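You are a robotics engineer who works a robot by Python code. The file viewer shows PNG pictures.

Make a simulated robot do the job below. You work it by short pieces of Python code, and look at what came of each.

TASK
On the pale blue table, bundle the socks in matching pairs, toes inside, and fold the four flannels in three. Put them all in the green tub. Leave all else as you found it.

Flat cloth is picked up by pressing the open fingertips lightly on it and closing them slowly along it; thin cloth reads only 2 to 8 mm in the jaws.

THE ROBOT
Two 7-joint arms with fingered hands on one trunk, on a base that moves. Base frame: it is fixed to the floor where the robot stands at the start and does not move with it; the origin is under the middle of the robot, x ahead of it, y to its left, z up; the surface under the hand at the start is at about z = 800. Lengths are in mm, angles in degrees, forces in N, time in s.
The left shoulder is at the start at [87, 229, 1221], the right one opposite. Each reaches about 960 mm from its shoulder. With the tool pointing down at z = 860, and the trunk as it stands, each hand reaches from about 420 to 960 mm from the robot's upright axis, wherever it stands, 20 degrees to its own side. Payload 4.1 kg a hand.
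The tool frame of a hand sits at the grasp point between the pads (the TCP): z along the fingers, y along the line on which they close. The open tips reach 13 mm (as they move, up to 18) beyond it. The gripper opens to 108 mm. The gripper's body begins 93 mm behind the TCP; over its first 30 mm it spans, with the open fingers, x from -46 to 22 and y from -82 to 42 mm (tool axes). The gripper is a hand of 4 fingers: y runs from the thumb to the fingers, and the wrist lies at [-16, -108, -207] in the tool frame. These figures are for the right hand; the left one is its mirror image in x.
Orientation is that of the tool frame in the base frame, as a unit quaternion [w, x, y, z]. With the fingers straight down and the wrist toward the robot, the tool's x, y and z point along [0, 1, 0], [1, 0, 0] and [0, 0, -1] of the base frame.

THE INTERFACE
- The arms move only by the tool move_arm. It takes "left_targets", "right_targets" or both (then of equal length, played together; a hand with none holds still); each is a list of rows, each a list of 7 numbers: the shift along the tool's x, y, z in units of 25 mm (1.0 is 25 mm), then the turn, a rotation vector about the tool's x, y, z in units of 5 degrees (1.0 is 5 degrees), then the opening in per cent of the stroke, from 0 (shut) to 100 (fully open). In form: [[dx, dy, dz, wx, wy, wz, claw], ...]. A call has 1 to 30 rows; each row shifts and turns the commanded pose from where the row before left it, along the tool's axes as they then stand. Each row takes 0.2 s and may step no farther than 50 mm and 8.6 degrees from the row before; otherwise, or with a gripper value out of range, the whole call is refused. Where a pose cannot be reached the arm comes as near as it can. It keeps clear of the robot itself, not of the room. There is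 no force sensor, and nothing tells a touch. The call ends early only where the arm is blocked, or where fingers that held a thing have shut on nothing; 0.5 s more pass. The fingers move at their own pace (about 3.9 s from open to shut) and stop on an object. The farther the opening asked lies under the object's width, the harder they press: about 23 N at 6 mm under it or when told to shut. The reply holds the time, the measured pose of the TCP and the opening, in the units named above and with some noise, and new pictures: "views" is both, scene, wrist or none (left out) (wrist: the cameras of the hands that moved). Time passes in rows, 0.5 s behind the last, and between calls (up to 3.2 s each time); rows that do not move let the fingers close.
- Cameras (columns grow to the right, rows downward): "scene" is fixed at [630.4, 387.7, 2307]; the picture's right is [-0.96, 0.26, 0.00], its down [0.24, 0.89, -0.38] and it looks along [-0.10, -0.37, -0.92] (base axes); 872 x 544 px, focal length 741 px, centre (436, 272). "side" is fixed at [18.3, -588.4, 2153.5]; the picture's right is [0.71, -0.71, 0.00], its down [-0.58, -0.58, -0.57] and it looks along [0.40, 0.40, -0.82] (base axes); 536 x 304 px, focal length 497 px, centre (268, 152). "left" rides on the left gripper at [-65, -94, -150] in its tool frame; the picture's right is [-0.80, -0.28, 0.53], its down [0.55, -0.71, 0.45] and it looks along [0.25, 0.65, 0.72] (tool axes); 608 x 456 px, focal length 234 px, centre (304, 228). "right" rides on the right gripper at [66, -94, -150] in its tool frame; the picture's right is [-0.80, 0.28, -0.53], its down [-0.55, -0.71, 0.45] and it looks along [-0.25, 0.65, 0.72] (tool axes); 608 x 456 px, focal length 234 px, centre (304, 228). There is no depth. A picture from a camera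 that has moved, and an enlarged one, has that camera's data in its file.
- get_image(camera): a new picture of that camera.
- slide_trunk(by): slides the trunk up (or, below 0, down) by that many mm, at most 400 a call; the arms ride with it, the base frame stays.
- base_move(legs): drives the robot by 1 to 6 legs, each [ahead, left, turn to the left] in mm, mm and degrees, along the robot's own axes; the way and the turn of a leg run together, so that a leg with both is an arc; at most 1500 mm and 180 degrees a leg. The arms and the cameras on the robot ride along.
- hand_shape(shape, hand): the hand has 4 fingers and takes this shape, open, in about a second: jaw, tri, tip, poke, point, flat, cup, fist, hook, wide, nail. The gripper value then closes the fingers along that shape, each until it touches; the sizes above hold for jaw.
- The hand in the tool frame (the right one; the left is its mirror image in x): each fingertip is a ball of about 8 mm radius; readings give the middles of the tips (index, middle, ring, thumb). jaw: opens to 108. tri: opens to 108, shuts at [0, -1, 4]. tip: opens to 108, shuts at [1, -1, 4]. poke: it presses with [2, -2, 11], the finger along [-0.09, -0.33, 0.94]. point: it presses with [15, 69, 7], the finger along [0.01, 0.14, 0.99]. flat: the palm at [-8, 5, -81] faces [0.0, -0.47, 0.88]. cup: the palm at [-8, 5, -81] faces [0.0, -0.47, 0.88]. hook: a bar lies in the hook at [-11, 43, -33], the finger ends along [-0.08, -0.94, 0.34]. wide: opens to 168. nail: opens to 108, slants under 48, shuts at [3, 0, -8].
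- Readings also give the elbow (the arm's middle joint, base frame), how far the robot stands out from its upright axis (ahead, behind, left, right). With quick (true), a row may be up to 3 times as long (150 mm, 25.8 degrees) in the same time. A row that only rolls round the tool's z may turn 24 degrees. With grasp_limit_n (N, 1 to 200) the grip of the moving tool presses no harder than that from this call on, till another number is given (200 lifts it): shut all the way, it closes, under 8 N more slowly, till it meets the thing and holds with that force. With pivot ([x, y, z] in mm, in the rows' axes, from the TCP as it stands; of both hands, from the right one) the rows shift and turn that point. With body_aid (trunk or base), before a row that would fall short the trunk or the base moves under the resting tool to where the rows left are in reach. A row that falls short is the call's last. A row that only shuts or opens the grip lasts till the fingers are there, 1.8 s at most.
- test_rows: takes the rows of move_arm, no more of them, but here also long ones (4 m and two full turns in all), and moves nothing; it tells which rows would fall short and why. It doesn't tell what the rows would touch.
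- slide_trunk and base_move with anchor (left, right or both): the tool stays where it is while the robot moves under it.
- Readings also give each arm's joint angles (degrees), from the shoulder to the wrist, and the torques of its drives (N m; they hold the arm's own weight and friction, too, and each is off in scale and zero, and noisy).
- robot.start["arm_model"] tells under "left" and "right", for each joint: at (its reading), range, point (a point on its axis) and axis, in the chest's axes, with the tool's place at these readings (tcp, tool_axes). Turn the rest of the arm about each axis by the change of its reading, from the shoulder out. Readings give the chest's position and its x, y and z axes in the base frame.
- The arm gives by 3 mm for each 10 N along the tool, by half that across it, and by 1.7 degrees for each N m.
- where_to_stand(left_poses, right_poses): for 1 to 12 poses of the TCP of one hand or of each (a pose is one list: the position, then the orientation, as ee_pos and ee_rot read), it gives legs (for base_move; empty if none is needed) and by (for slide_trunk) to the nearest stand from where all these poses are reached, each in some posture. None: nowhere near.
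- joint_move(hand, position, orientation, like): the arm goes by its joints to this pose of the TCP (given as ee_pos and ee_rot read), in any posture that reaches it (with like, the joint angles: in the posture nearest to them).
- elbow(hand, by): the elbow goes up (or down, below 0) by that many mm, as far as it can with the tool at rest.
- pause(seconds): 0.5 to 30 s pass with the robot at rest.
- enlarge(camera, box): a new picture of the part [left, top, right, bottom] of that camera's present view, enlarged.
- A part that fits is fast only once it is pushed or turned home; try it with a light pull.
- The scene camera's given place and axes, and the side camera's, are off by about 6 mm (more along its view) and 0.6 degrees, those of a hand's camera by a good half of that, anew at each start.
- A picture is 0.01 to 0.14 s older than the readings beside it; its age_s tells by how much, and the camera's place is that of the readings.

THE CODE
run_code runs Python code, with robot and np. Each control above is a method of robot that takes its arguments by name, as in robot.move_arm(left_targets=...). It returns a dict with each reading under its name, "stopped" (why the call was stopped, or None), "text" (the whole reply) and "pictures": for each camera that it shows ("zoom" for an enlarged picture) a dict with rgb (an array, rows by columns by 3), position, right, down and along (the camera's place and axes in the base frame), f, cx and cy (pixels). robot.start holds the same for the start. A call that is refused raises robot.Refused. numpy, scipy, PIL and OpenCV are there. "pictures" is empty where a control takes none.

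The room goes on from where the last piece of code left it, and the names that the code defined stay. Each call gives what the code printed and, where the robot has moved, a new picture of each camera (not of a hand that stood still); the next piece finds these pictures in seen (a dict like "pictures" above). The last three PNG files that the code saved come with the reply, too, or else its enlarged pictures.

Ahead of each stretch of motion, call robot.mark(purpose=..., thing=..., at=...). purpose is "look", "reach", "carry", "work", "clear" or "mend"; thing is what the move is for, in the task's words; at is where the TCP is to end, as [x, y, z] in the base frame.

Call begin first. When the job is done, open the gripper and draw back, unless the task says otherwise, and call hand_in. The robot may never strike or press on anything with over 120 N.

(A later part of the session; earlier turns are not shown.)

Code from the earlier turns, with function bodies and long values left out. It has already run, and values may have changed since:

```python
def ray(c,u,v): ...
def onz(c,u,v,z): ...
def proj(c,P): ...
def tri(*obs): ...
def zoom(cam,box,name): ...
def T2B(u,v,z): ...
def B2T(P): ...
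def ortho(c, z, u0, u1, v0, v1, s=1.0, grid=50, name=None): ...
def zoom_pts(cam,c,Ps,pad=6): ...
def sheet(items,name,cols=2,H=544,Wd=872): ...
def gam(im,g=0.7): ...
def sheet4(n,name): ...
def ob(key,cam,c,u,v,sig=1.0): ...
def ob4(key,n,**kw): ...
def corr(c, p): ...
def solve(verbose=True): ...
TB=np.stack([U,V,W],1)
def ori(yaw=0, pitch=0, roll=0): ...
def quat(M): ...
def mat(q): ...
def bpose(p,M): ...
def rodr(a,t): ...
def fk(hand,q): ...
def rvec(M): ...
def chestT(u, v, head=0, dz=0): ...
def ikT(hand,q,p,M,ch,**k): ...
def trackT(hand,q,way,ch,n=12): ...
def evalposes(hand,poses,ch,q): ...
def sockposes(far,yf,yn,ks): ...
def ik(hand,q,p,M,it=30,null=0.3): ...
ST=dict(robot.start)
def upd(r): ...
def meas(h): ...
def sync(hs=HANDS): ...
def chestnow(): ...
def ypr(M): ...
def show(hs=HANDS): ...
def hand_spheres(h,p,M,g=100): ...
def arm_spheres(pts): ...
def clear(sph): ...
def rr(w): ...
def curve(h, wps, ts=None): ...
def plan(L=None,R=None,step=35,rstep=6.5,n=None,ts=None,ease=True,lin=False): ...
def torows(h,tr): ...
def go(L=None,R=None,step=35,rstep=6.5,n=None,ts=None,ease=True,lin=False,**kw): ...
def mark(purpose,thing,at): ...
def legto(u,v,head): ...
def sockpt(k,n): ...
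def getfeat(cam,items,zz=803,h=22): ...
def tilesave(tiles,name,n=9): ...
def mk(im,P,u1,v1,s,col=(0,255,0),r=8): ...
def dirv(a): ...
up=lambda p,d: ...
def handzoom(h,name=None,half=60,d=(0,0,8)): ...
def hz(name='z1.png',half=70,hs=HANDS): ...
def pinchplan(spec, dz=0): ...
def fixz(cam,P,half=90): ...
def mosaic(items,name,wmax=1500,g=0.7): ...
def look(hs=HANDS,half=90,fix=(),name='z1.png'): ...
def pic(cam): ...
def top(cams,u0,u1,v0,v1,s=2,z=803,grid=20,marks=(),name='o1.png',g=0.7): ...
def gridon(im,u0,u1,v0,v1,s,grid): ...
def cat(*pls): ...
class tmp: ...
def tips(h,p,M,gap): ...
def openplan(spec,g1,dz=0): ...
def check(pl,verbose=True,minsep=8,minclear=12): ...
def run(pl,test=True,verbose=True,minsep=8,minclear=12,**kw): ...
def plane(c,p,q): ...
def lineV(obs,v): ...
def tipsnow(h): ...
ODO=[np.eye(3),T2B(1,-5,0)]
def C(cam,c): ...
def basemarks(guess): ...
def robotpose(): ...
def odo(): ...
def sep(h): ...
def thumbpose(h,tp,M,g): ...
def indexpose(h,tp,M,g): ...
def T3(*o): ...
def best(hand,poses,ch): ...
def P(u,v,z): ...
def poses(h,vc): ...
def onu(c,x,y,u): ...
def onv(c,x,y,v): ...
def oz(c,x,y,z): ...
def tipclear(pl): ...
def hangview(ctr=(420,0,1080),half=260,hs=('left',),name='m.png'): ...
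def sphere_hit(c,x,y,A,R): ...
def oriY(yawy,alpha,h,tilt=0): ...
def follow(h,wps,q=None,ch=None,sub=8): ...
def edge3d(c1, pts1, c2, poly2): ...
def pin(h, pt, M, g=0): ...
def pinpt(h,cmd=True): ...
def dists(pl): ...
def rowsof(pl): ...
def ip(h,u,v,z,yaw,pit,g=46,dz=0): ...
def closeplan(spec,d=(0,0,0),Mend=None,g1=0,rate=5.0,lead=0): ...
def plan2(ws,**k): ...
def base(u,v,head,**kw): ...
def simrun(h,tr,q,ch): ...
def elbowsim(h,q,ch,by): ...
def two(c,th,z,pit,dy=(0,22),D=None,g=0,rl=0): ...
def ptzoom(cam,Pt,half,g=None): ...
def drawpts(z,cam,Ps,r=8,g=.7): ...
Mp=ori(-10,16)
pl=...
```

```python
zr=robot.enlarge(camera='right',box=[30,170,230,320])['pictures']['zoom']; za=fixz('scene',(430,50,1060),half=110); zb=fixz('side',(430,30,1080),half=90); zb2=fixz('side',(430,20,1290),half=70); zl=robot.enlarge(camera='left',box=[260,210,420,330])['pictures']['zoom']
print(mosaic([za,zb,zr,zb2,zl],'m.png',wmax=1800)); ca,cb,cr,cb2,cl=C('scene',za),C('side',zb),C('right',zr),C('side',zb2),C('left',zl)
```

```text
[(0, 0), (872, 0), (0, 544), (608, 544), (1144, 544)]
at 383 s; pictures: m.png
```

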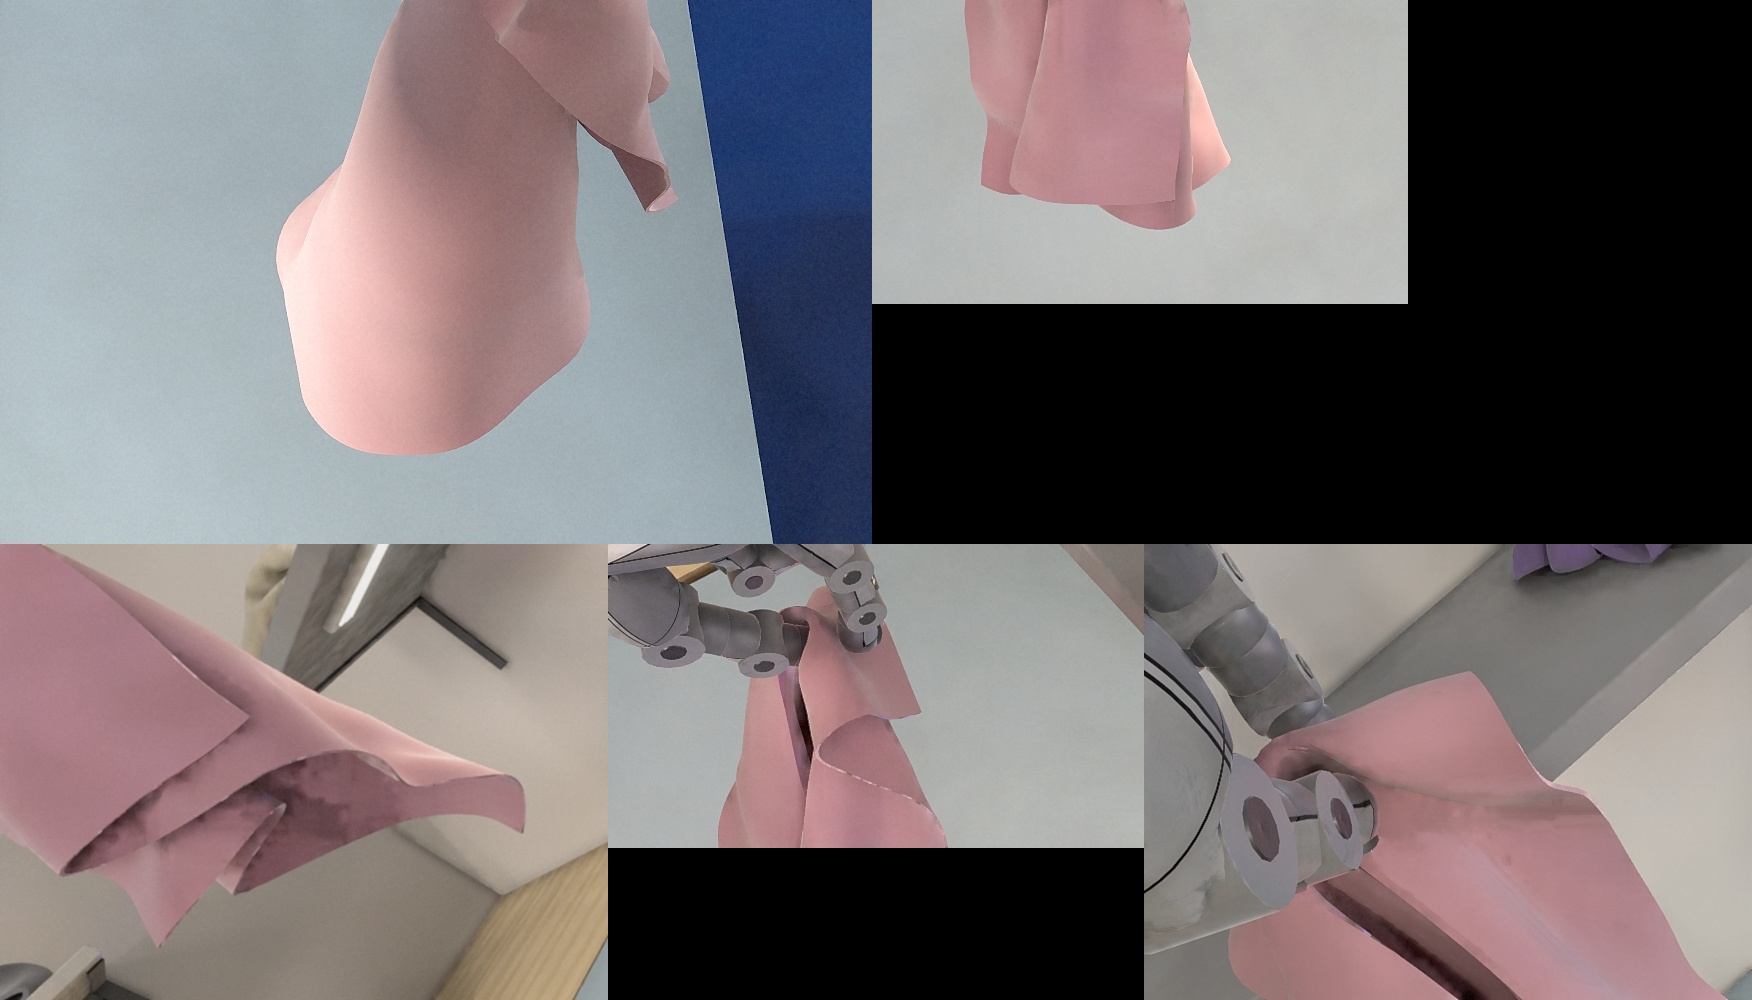

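```python
print('p1',T3((cb2,312,168),(cl,329,128)))
print('K1',T3((cr,248,172),(cb,303,200)))
print('K2',T3((cr,160,403),(cb,109,185)),T3((cr,160,403),(ca,647,211)))
sil=[(277,260),(288,310),(303,395),(330,432),(375,453),(420,455),(470,440),(520,400),(570,362),(590,320)]
print('K3',edge3d(cr,[(523,288),(524,250),(505,232),(450,242),(400,237),(480,276),(420,268),(330,305),(235,350)],ca,sil))
print(T3((cr,515,235),(cb,358,160)),T3((cr,523,288),(cb,358,160)))
```

```text
p1 (array([ 427.,  -15., 1318.]), [0.9, 0.9])
K1 (array([ 419.,  -19., 1117.]), [1.0, 1.0])
K2 (array([ 363.,   49., 1092.]), [0.8, 0.8]) (array([ 367.,   49., 1092.]), [3.2, 3.2])
K3 [([472.0, 61.0, 1014.0], 0.0), ([475.0, 32.0, 1028.0], 0.1), ([477.0, 34.0, 1039.0], 0.7), ([474.0, 70.0, 1053.0], 0.1), ([472.0, 93.0, 1071.0], 0.0), ([471.0, 77.0, 1031.0], 0.1), ([466.0, 96.0, 1054.0], 0.1), ([434.0, 108.0, 1074.0], 0.1), ([395.0, 86.0, 1089.0], 0.0)]
(array([ 475.,   28., 1036.]), [0.7, 0.7]) (array([ 472.,   40., 1017.]), [8.6, 8.6])
at 383 s; pictures: none, as the robot has not moved
```

```python
print('top',edge3d(cl,[(290,137),(250,153),(200,175)],cb2,[(312,168),(297,130),(280,85),(260,55)]))
print('down',edge3d(cl,[(350,165),(380,210),(405,240),(445,250),(480,310)],cb2,[(312,168),(280,174),(250,172),(220,190),(212,212),(260,232),(310,262)]))
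print(tipsnow('left').round(), meas('left')[0])
```

```text
top [([429.0, -8.0, 1321.0], 0.1), ([431.0, 1.0, 1324.0], 0.0), ([434.0, 13.0, 1326.0], 0.0)]
down [([393.0, -8.0, 1325.0], 0.0), ([391.0, -7.0, 1316.0], 0.0), ([399.0, -9.0, 1302.0], 0.0), ([413.0, -17.0, 1285.0], 0.0), ([422.0, -16.0, 1263.0], 2.5)]
[[ 426.   23. 1323.]
 [ 390.   48. 1374.]
 [ 389.   67. 1379.]
 [ 414.   28. 1316.]] [ 419.89735885   27.41364678 1321.2       ]
at 383 s; pictures: none, as the robot has not moved
```

```python
mark('reach','pink flannel lowest corner',(473,50,1034))
Mr=oriY(0,108,'right'); G=np.array([473,51,1033.])
pl=plan(R=[pin('right',G-Mr[:,2]*95+[-3,0,0],oriY(0,100,'right'),38),pin('right',G-Mr[:,2]*42,Mr,38)],step=30)
follow('right',[(G,Mr),(P(460,-70,1110),oriY(0,60,'right',10)),(P(430,-60,1255),ori(20,15,-12))])
run(pl); show(['right'])
zr=handzoom('right',half=80,d=(0,0,40)); za=fixz('scene',G,half=80); zb=fixz('side',G,half=80); print(mosaic([za,zb,zr],'m.png',wmax=1500)); ca,cb,cr2=C('scene',za),C('side',zb),C('right',zr)
```

```text
[ 473.   51. 1033.] margin 39 err 0 q [37, 16, -61, 66, 42, 30, 100] elbow [ 106. -334. 1068.] wrist [ 365. -141.  954.] 50 tubN
[ 460.  -70. 1110.] margin 37 err 0 q [35, 39, -47, 107, 30, -27, 87] elbow [  89. -484. 1125.] wrist [ 338. -257. 1179.] 82 shelf
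[ 430.  -60. 1255.] margin 22 err 0 q [80, 42, -70, 122, 36, -88, 72] elbow [ 229. -422. 1366.] wrist [ 272.  -88. 1426.] 78 shelf
right 8 rows; clearance (37, 'tubN', 2) joint margin 42 err 0 q [36, 19, -62, 65, 39, 34, 105]
arms apart 328 at 7 | every row is in reach 
right at [ 473.7    5.9 1019.8] ypr [179.7 179.6 -71.9] err [ 0.7 -1.8  1.1] gap 41.7 q [34, 19, -60, 65, 35, 34, 108] elbow [  96. -359. 1063.]
t 384.6 chest [-213.  -33. 1358.] head -0.6 stopped None
[(0, 0), (872, 0), (0, 544)]
at 385 s; pictures: scene, right, left, side, m.png
```

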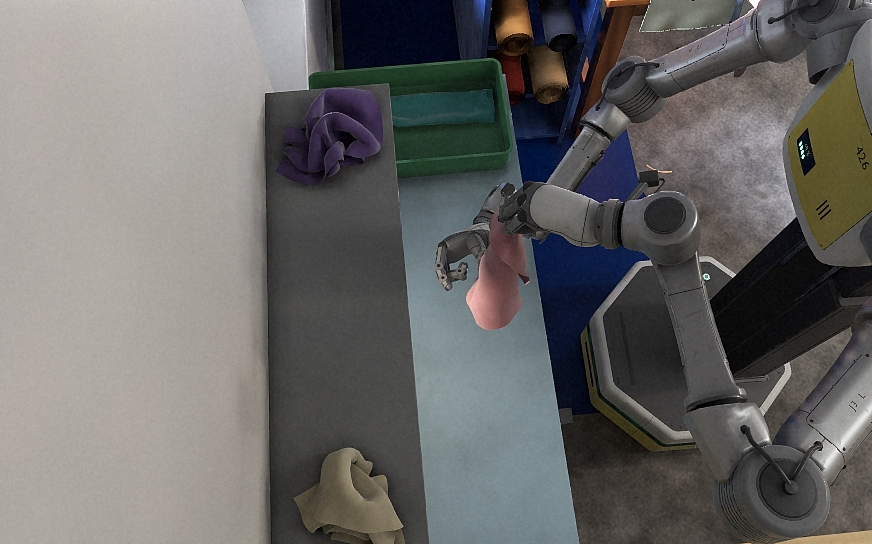

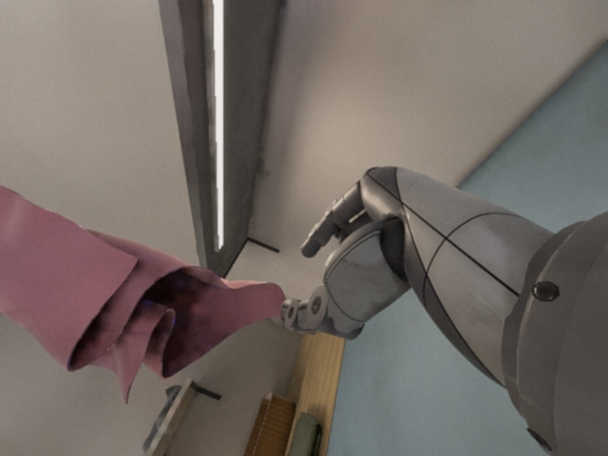

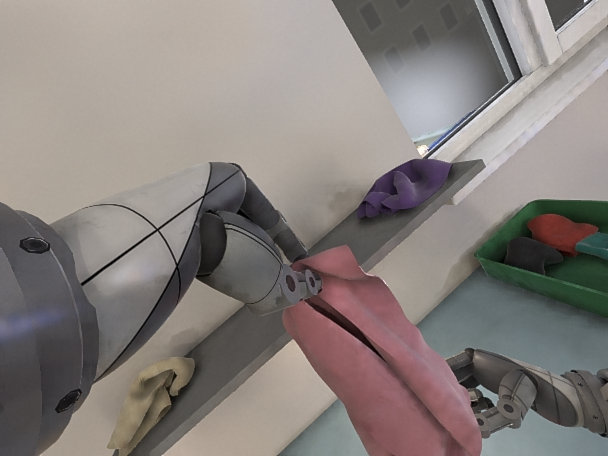

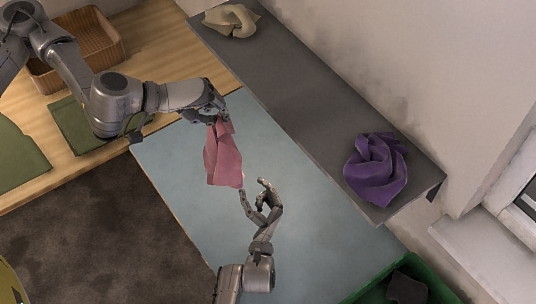

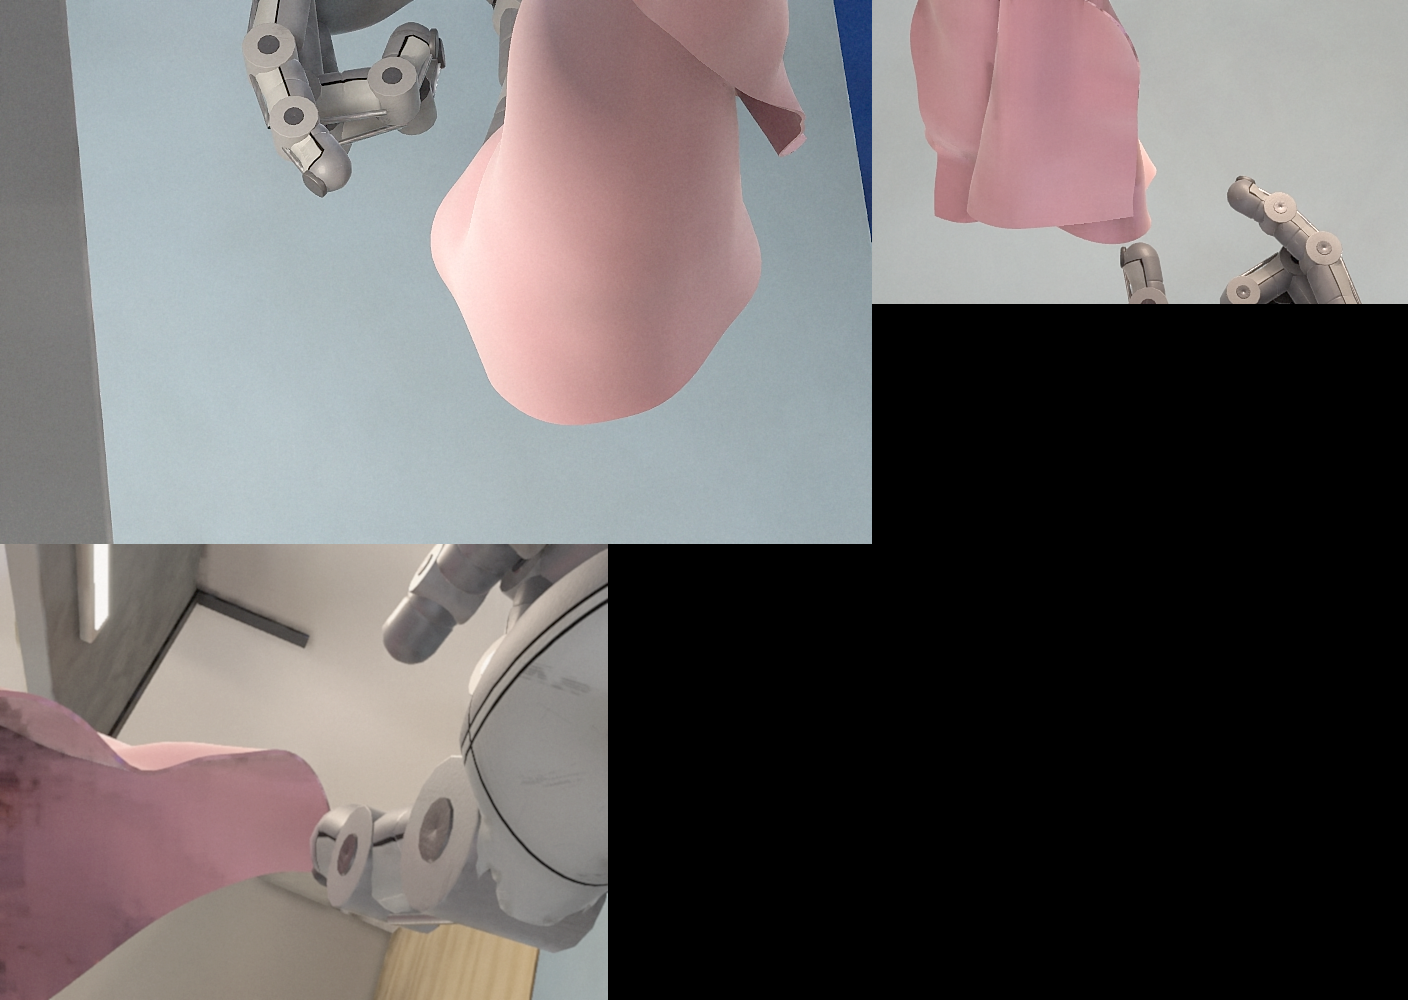

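```python
zr=handzoom('right',half=55,d=(0,-5,30)); za=fixz('scene',G,half=80); zb=fixz('side',G,half=80); print(mosaic([za,zb,zr],'m.png',wmax=1500)); ca,cb,cr3=C('scene',za),C('side',zb),C('right',zr)
print('E',T3((cr2,290,207),(cb,285,175)),T3((cr2,290,207),(ca,433,235)))
print('tip',T3((cr2,335,335),(cr,523,288)))
sil=[(480,150),(433,235),(440,275),(470,325),(495,390),(540,420),(590,425),(660,403),(710,350),(760,280)]
print(edge3d(cr2,[(325,255),(290,207),(305,327),(250,333),(200,350),(130,385)],ca,sil))
```

```text
[(0, 0), (872, 0), (0, 544)]
E (array([ 472.,   34., 1038.]), [0.7, 0.7]) (array([ 474.,   40., 1038.]), [1.3, 1.3])
tip (array([ 426.,  -40., 1027.]), [5.3, 5.3])
[([471.0, 49.0, 1025.0], 0.1), ([474.0, 40.0, 1038.0], 1.3), ([461.0, 76.0, 1021.0], 0.1), ([458.0, 91.0, 1035.0], 0.0), ([452.0, 102.0, 1047.0], 0.1), ([438.0, 112.0, 1062.0], 0.0)]
at 385 s; pictures: m.png
```

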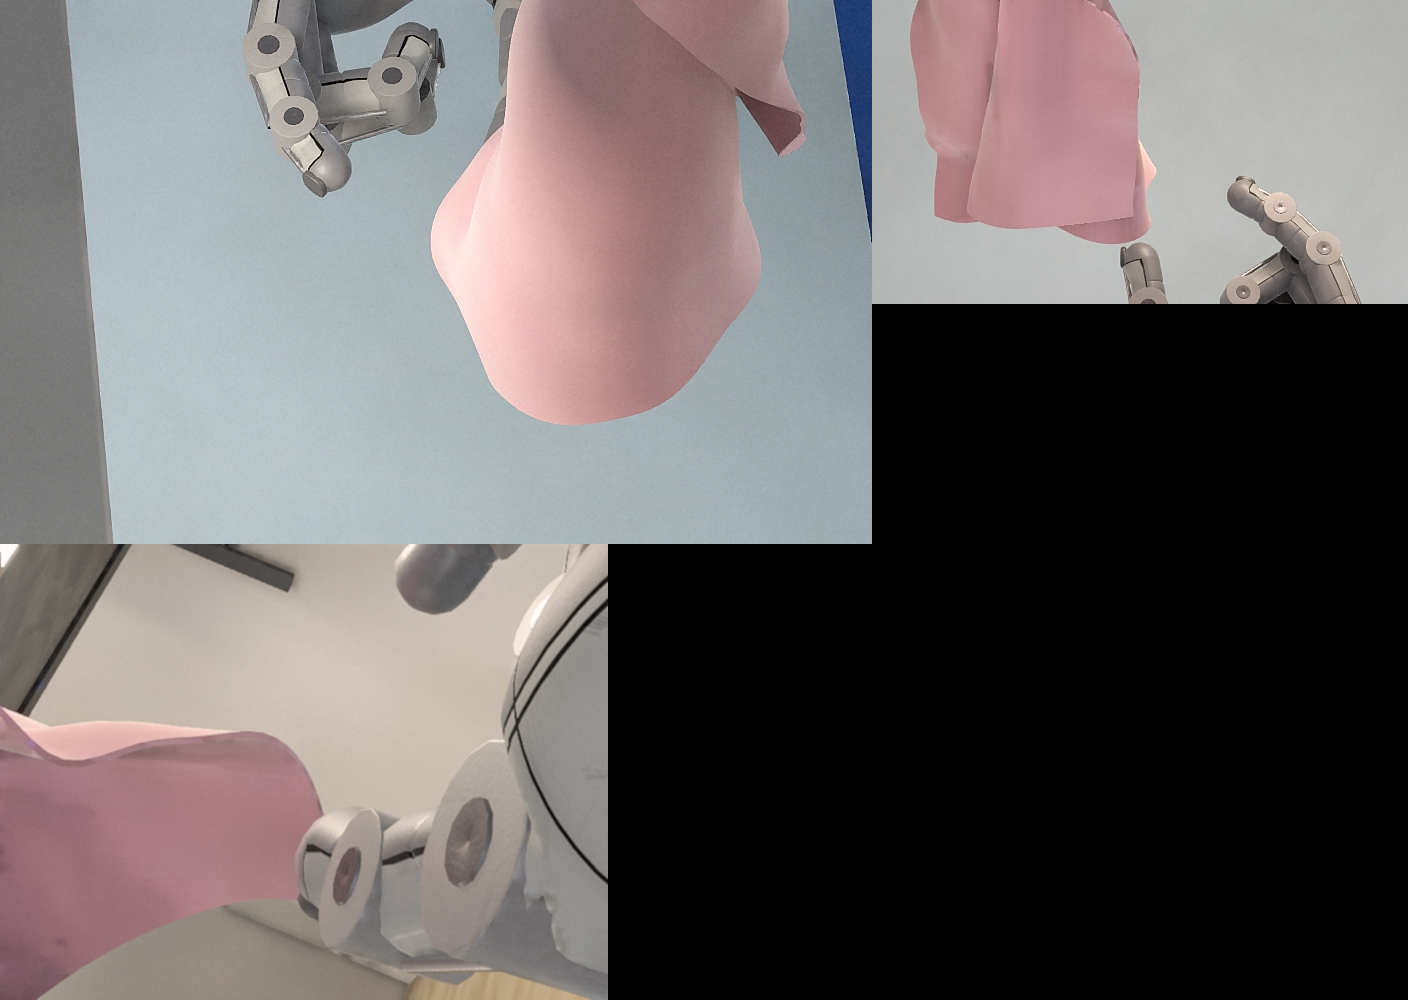

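```python
Mr=oriY(8,108,'right'); G=np.array([465,68,1033.])
go(R=[pin('right',G,Mr,38)],step=20,verbose=False); show(['right']); print(tipsnow('right')[[0,3]].round())
zr=handzoom('right',half=55,d=(0,0,5)); za=fixz('scene',G,half=80); zb=fixz('side',G,half=80); print(mosaic([za,zb,zr],'m.png',wmax=1500))
```

```text
right at [ 465.5   62.7 1032. ] ypr [-172.7  178.6  -71.8] err [ 0.1 -2.1  0.3] gap 41.7 q [41, 16, -67, 60, 34, 38, 114] elbow [ 128. -328. 1083.]
t 386.1 chest [-213.  -33. 1358.] head -0.6 stopped None
[[ 494.   71. 1033.]
 [ 437.   62. 1031.]]
[(0, 0), (872, 0), (0, 544)]
at 386 s; pictures: scene, right, side, m.png
```

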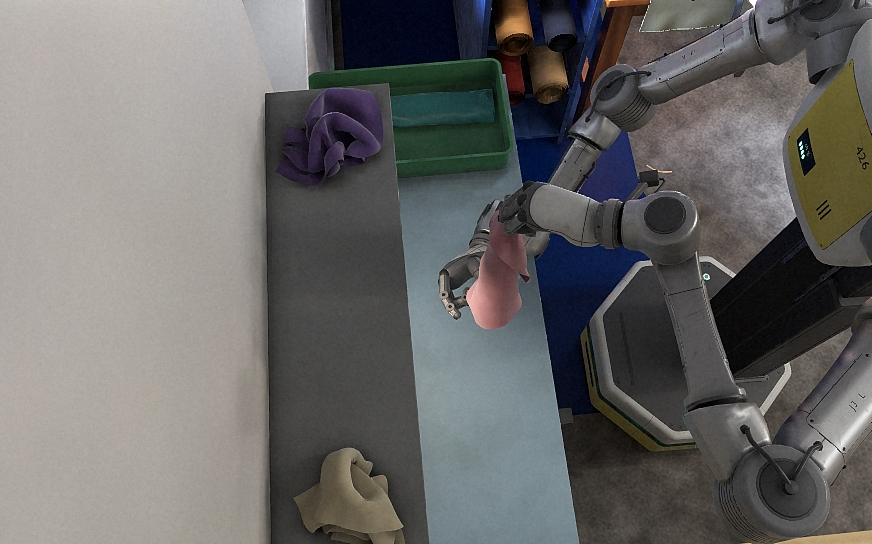

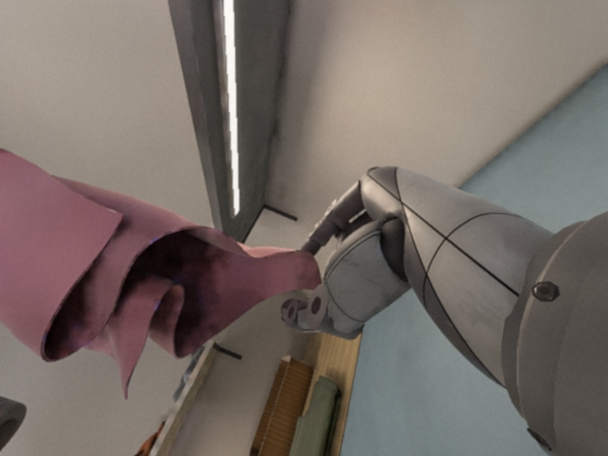

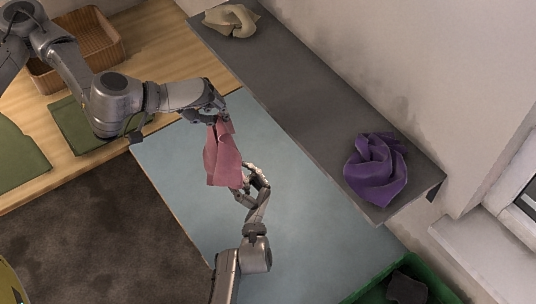

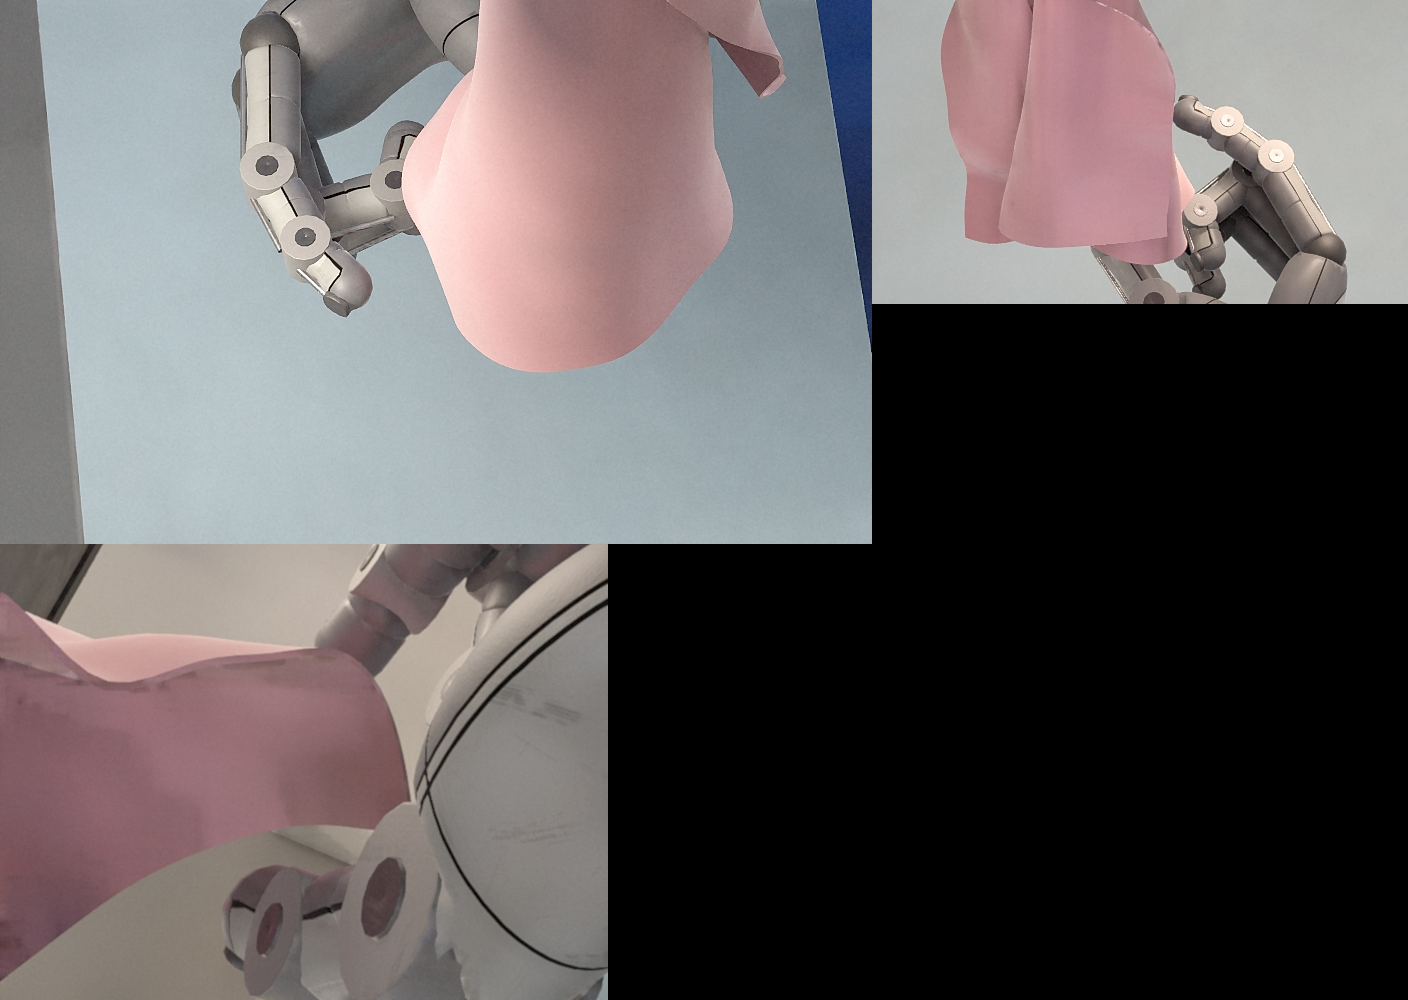

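```python
run(closeplan({'right':'mid'}),verbose=False,grasp_limit_n=10); print(sep('right'),np.linalg.norm(pinpt('left',0)-pinpt('right',0)))
zr=handzoom('right','m.png',half=55,d=(0,0,5))
Rw=[pin('right',(455,-25,1095),ori(10,-8,52)),pin('right',(445,-60,1200),ori(40,-10,2)),pin('right',(440,-45,1260),ori(72,-8,-32))]
Lw=[pin('left',(440,165,1260),oriY(-15,15,'left',28)),pin('left',(435,195,1115),oriY(-8,32,'left',18)),pin('left',(430,105,1025),oriY(0,45,'left',8))]
follow('right',[w[:2] for w in Rw]); follow('left',[w[:2] for w in Lw])
pl=plan(L=Lw,R=Rw,step=34,rstep=7.5); print(dists(pl)); check(pl)
```

```text
13.7 290.0575277447668
[ 456.  -28. 1096.] margin 43 err 0 q [74, 49, -93, 101, 48, -12, 109] elbow [ 201. -474. 1334.] wrist [ 396. -215. 1225.] 64 shelf
[ 446.  -61. 1203.] margin 27 err 0 q [108, 45, -102, 102, 94, -44, 40] elbow [ 211. -389. 1525.] wrist [ 407. -124. 1425.] 57 shelf
[ 439.  -44. 1264.] margin 29 err 0 q [104, 48, -92, 115, 64, -52, 19] elbow [ 208. -411. 1513.] wrist [ 323.  -92. 1461.] 93 shelf
[ 439.  167. 1263.] margin 11 err 0 q [59, 82, -64, 127, 26, -33, 84] elbow [  49.  537. 1384.] wrist [ 276.  283. 1385.] 150 shelf
[ 435.  198. 1117.] margin 18 err 0 q [40, 76, -61, 115, 26, -15, 87] elbow [  29.  541. 1303.] wrist [ 299.  342. 1243.] 102 shelf
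[ 430.  108. 1027.] margin 29 err 0 q [31, 57, -55, 110, 24, -23, 91] elbow [  46.  485. 1181.] wrist [ 304.  266. 1145.] 105 shelf
[284, 274, 265, 260, 257, 256, 255, 253, 249, 244, 240, 239, 241, 247, 255, 264, 272, 277, 279, 279, 278, 278, 278, 279]
left 24 rows; clearance (102, 'shelf', 14) joint margin 11 err 0 q [32, 58, -58, 109, 21, -22, 95]
right 24 rows; clearance (58, 'shelf', 10) joint margin 0 err 0 q [138, 32, -146, 99, -25, 5, 130]
arms apart 197 at 23 | every row is in reach
at 392 s; pictures: scene, right, side, m.png
```

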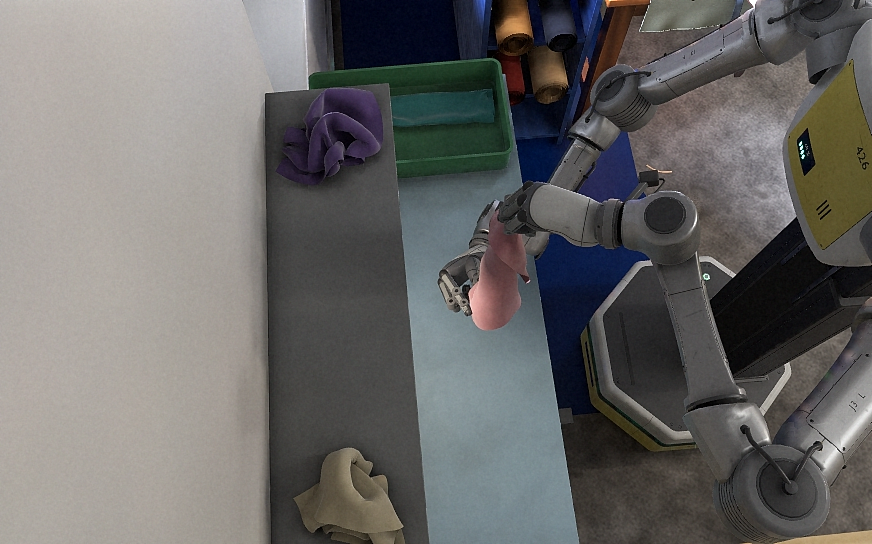

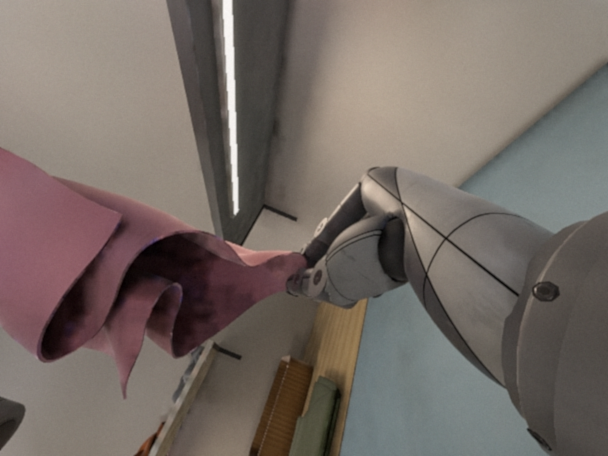

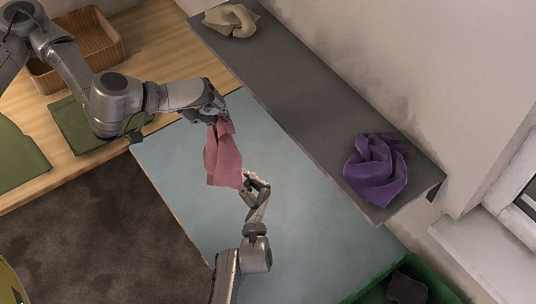

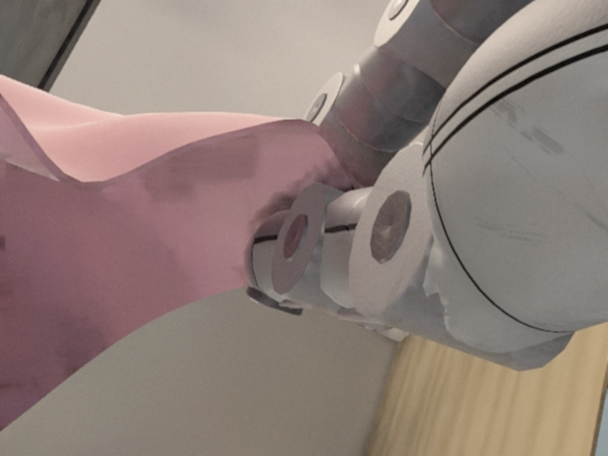

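```python
for o1,o2,o3 in[((0,10,60),(30,5,5),(72,0,-25)),((0,10,60),(20,8,5),(60,0,-25)),((0,8,60),(25,15,10),(70,5,-20)),((0,5,60),(10,5,10),(50,-5,-20))]:
    Rw=[pin('right',(455,-25,1095),ori(*o1)),pin('right',(445,-60,1200),ori(*o2)),pin('right',(440,-45,1260),ori(*o3))]
    pl=plan(L=Lw,R=Rw,step=34,rstep=7.5); q=np.array(ST['right_joint angles']); Q=[]
    for p,M,g in pl['right']: q=ikT('right',q,p,M,chestnow(),it=3,null=.08)[0]; Q.append(q.round().astype(int).tolist())
    print(o1,o2,o3,len(Q)); print('  ',Q[3::4])
```

```text
(0, 10, 60) (30, 5, 5) (72, 0, -25) 23
   [[36, 29, -58, 86, 27, 6, 103], [41, 39, -56, 105, 19, -26, 99], [68, 52, -74, 113, 40, -38, 85], [89, 52, -84, 114, 58, -50, 63], [96, 52, -87, 115, 63, -47, 35]]
(0, 10, 60) (20, 8, 5) (60, 0, -25) 23
   [[36, 28, -58, 85, 28, 7, 103], [39, 38, -55, 105, 18, -26, 100], [62, 49, -69, 115, 33, -46, 90], [82, 49, -77, 117, 48, -63, 74], [92, 49, -81, 116, 55, -59, 47]]
(0, 8, 60) (25, 15, 10) (70, 5, -20) 22
   [[37, 29, -58, 86, 28, 5, 104], [42, 40, -57, 105, 19, -27, 101], [64, 52, -70, 115, 32, -41, 88], [82, 54, -79, 118, 45, -47, 66], [95, 54, -86, 116, 62, -41, 33]]
(0, 5, 60) (10, 5, 10) (50, -5, -20) 22
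   [[37, 30, -59, 86, 28, 5, 105], [44, 41, -59, 106, 22, -29, 104], [68, 50, -71, 116, 39, -54, 94], [86, 48, -77, 115, 54, -66, 74], [96, 46, -81, 112, 65, -66, 45]]
at 392 s; pictures: none, as the robot has not moved
```

```python
mark('work','pink flannel: hang it from a corner',(440,-45,1260))
Rw=[pin('right',(455,-25,1095),ori(0,10,60)),pin('right',(445,-60,1200),ori(30,5,5)),pin('right',(440,-45,1260),ori(72,0,-25))]
pl=plan(L=Lw,R=Rw,step=34,rstep=7.5); print(dists(pl)); run(pl); print(sep('right'),sep('left'))
it,o=look(hs=('left',),half=260,fix=[('scene',(430,30,1100),220),('side',(430,30,1100),240)])
```

```text
[283, 272, 262, 257, 256, 255, 254, 250, 244, 240, 239, 241, 247, 256, 265, 273, 278, 280, 280, 280, 279, 279, 279]
left 23 rows; clearance (102, 'shelf', 13) joint margin 11 err 0 q [32, 58, -58, 109, 21, -22, 96]
right 23 rows; clearance (77, 'shelf', 10) joint margin 29 err 0 q [99, 51, -88, 115, 66, -46, 19]
arms apart 208 at 22 | every row is in reach 
13.1 15.6
at 398 s; pictures: scene, right, left, side, z1.png
```

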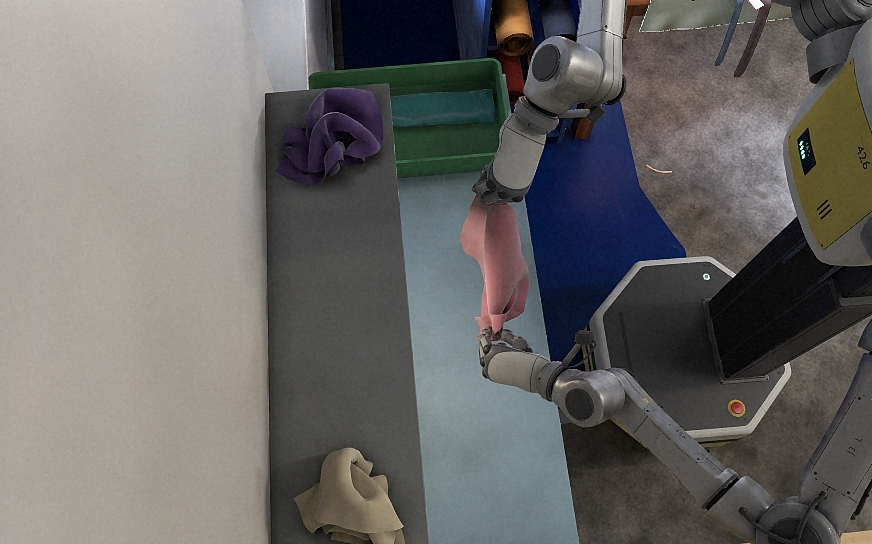

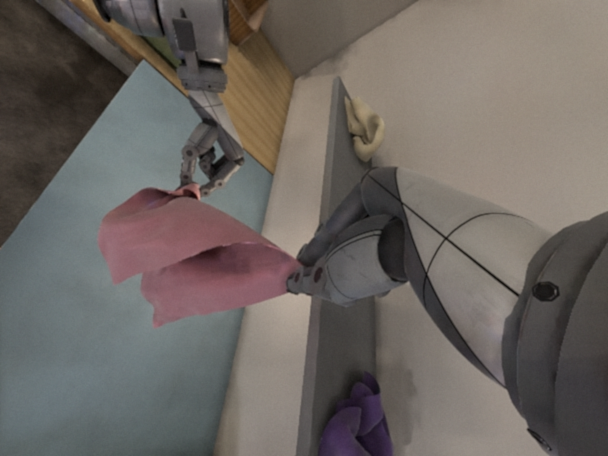

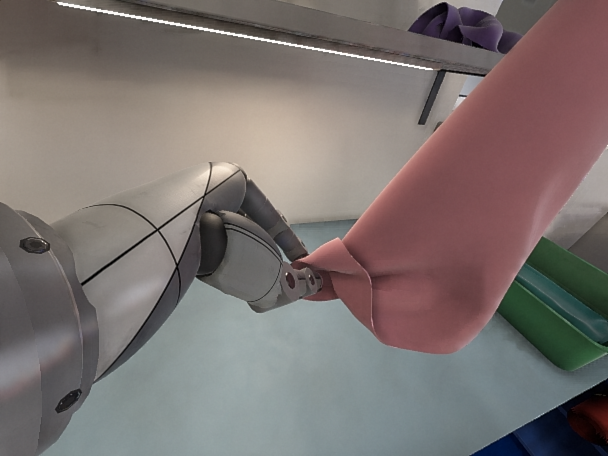

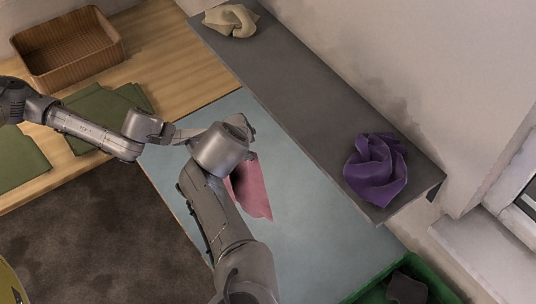

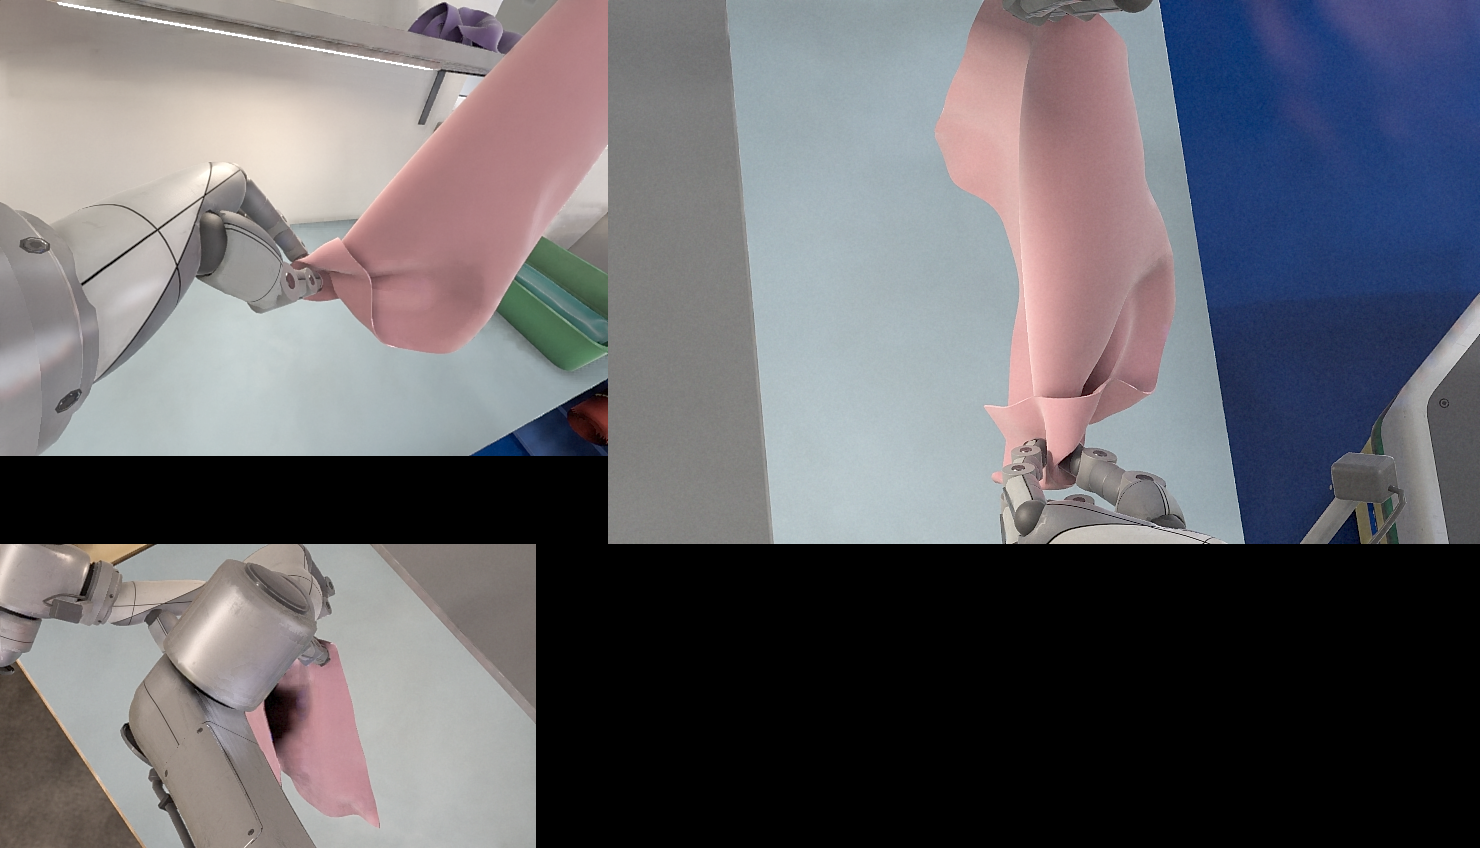

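```python
mark('clear','pink flannel',(415,170,1015))
with tmp() as t:
    t.add(closeplan({'left':'mid'},d=(0,2,-4),g1=25))
    t.add(plan(L=[pin('left',(415,165,1015),oriY(14,58,'left',2),45)],n=4))
run(t.pl,verbose=False); show(); print(sep('right'))
```

```text
left at [ 413.9  165.5 1018.1] ypr [ 10.5   7.1 -57.8] err [-0.3 -2.4  1.3] gap 47.3 q [16, 55, -43, 110, 15, -19, 106] elbow [ -22.  493. 1142.]
right at [ 439.3  -46.6 1265.3] ypr [ 71.8  -0.1 -25. ] err [-0.2 -1.8  1.7] gap 0.0 q [105, 53, -96, 116, 66, -39, 23] elbow [ 194. -439. 1525.]
t 401.3 chest [-214.  -33. 1360.] head -0.6 stopped None
13.1
at 401 s; pictures: scene, left, side
```

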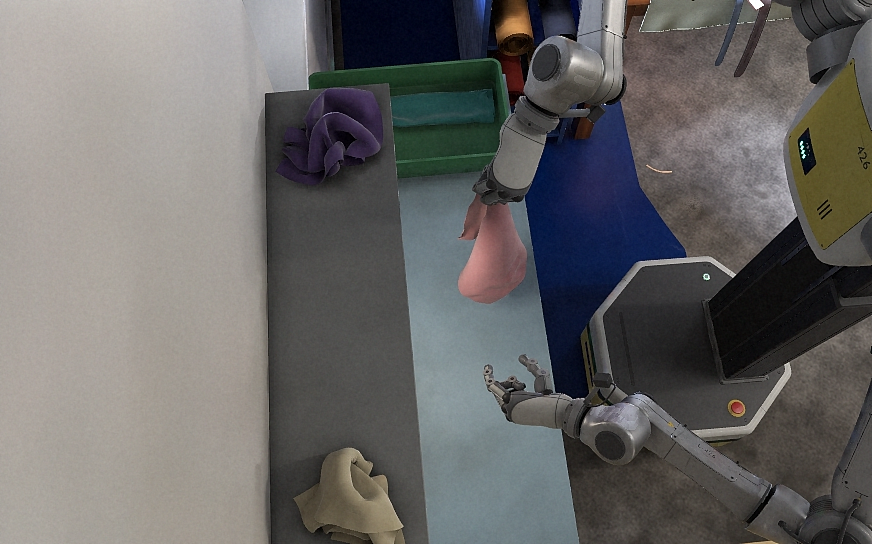

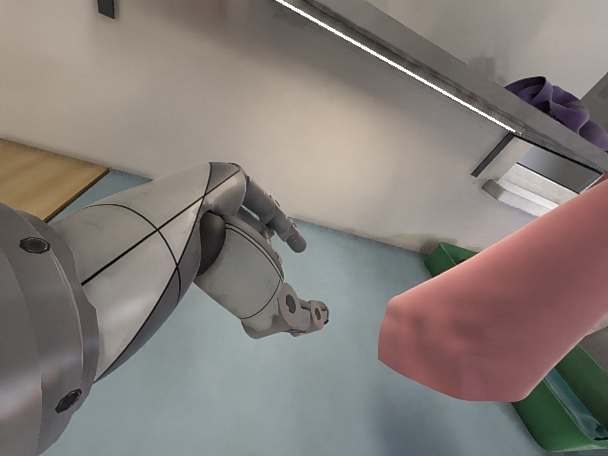

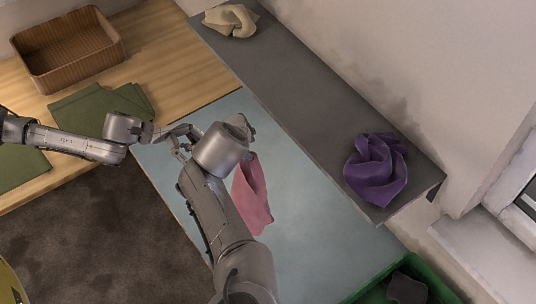

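```python
cs=hangview(ctr=(435,-40,1020),half=190,hs=('left','right'))
```

```text
[(0, 0), (872, 0), (0, 544), (608, 544)]
at 403 s; pictures: m.png
```

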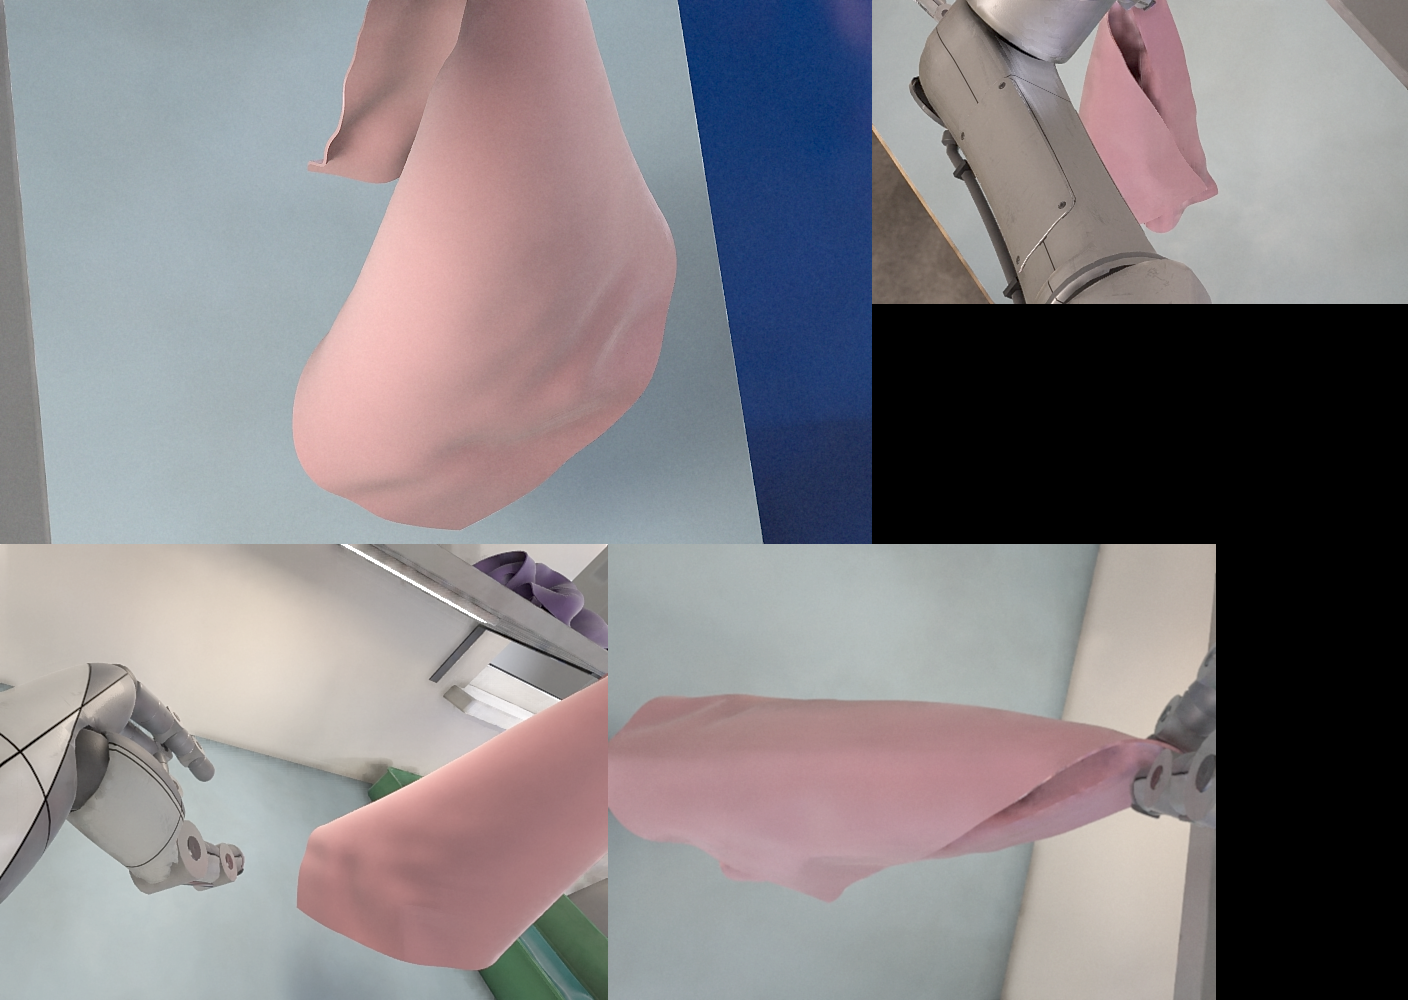

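```python
za=fixz('scene',(450,-70,1000),half=110); zb=fixz('side',(450,-70,1000),half=70); zr=robot.enlarge(camera='right',box=[90,230,230,335])['pictures']['zoom']
print(mosaic([za,zb,zr],'m.png',wmax=1500,g=.9)); ca,cb,cr=C('scene',za),C('side',zb),C('right',zr)
```

```text
[(0, 0), (872, 0), (0, 544)]
at 405 s; pictures: m.png
```

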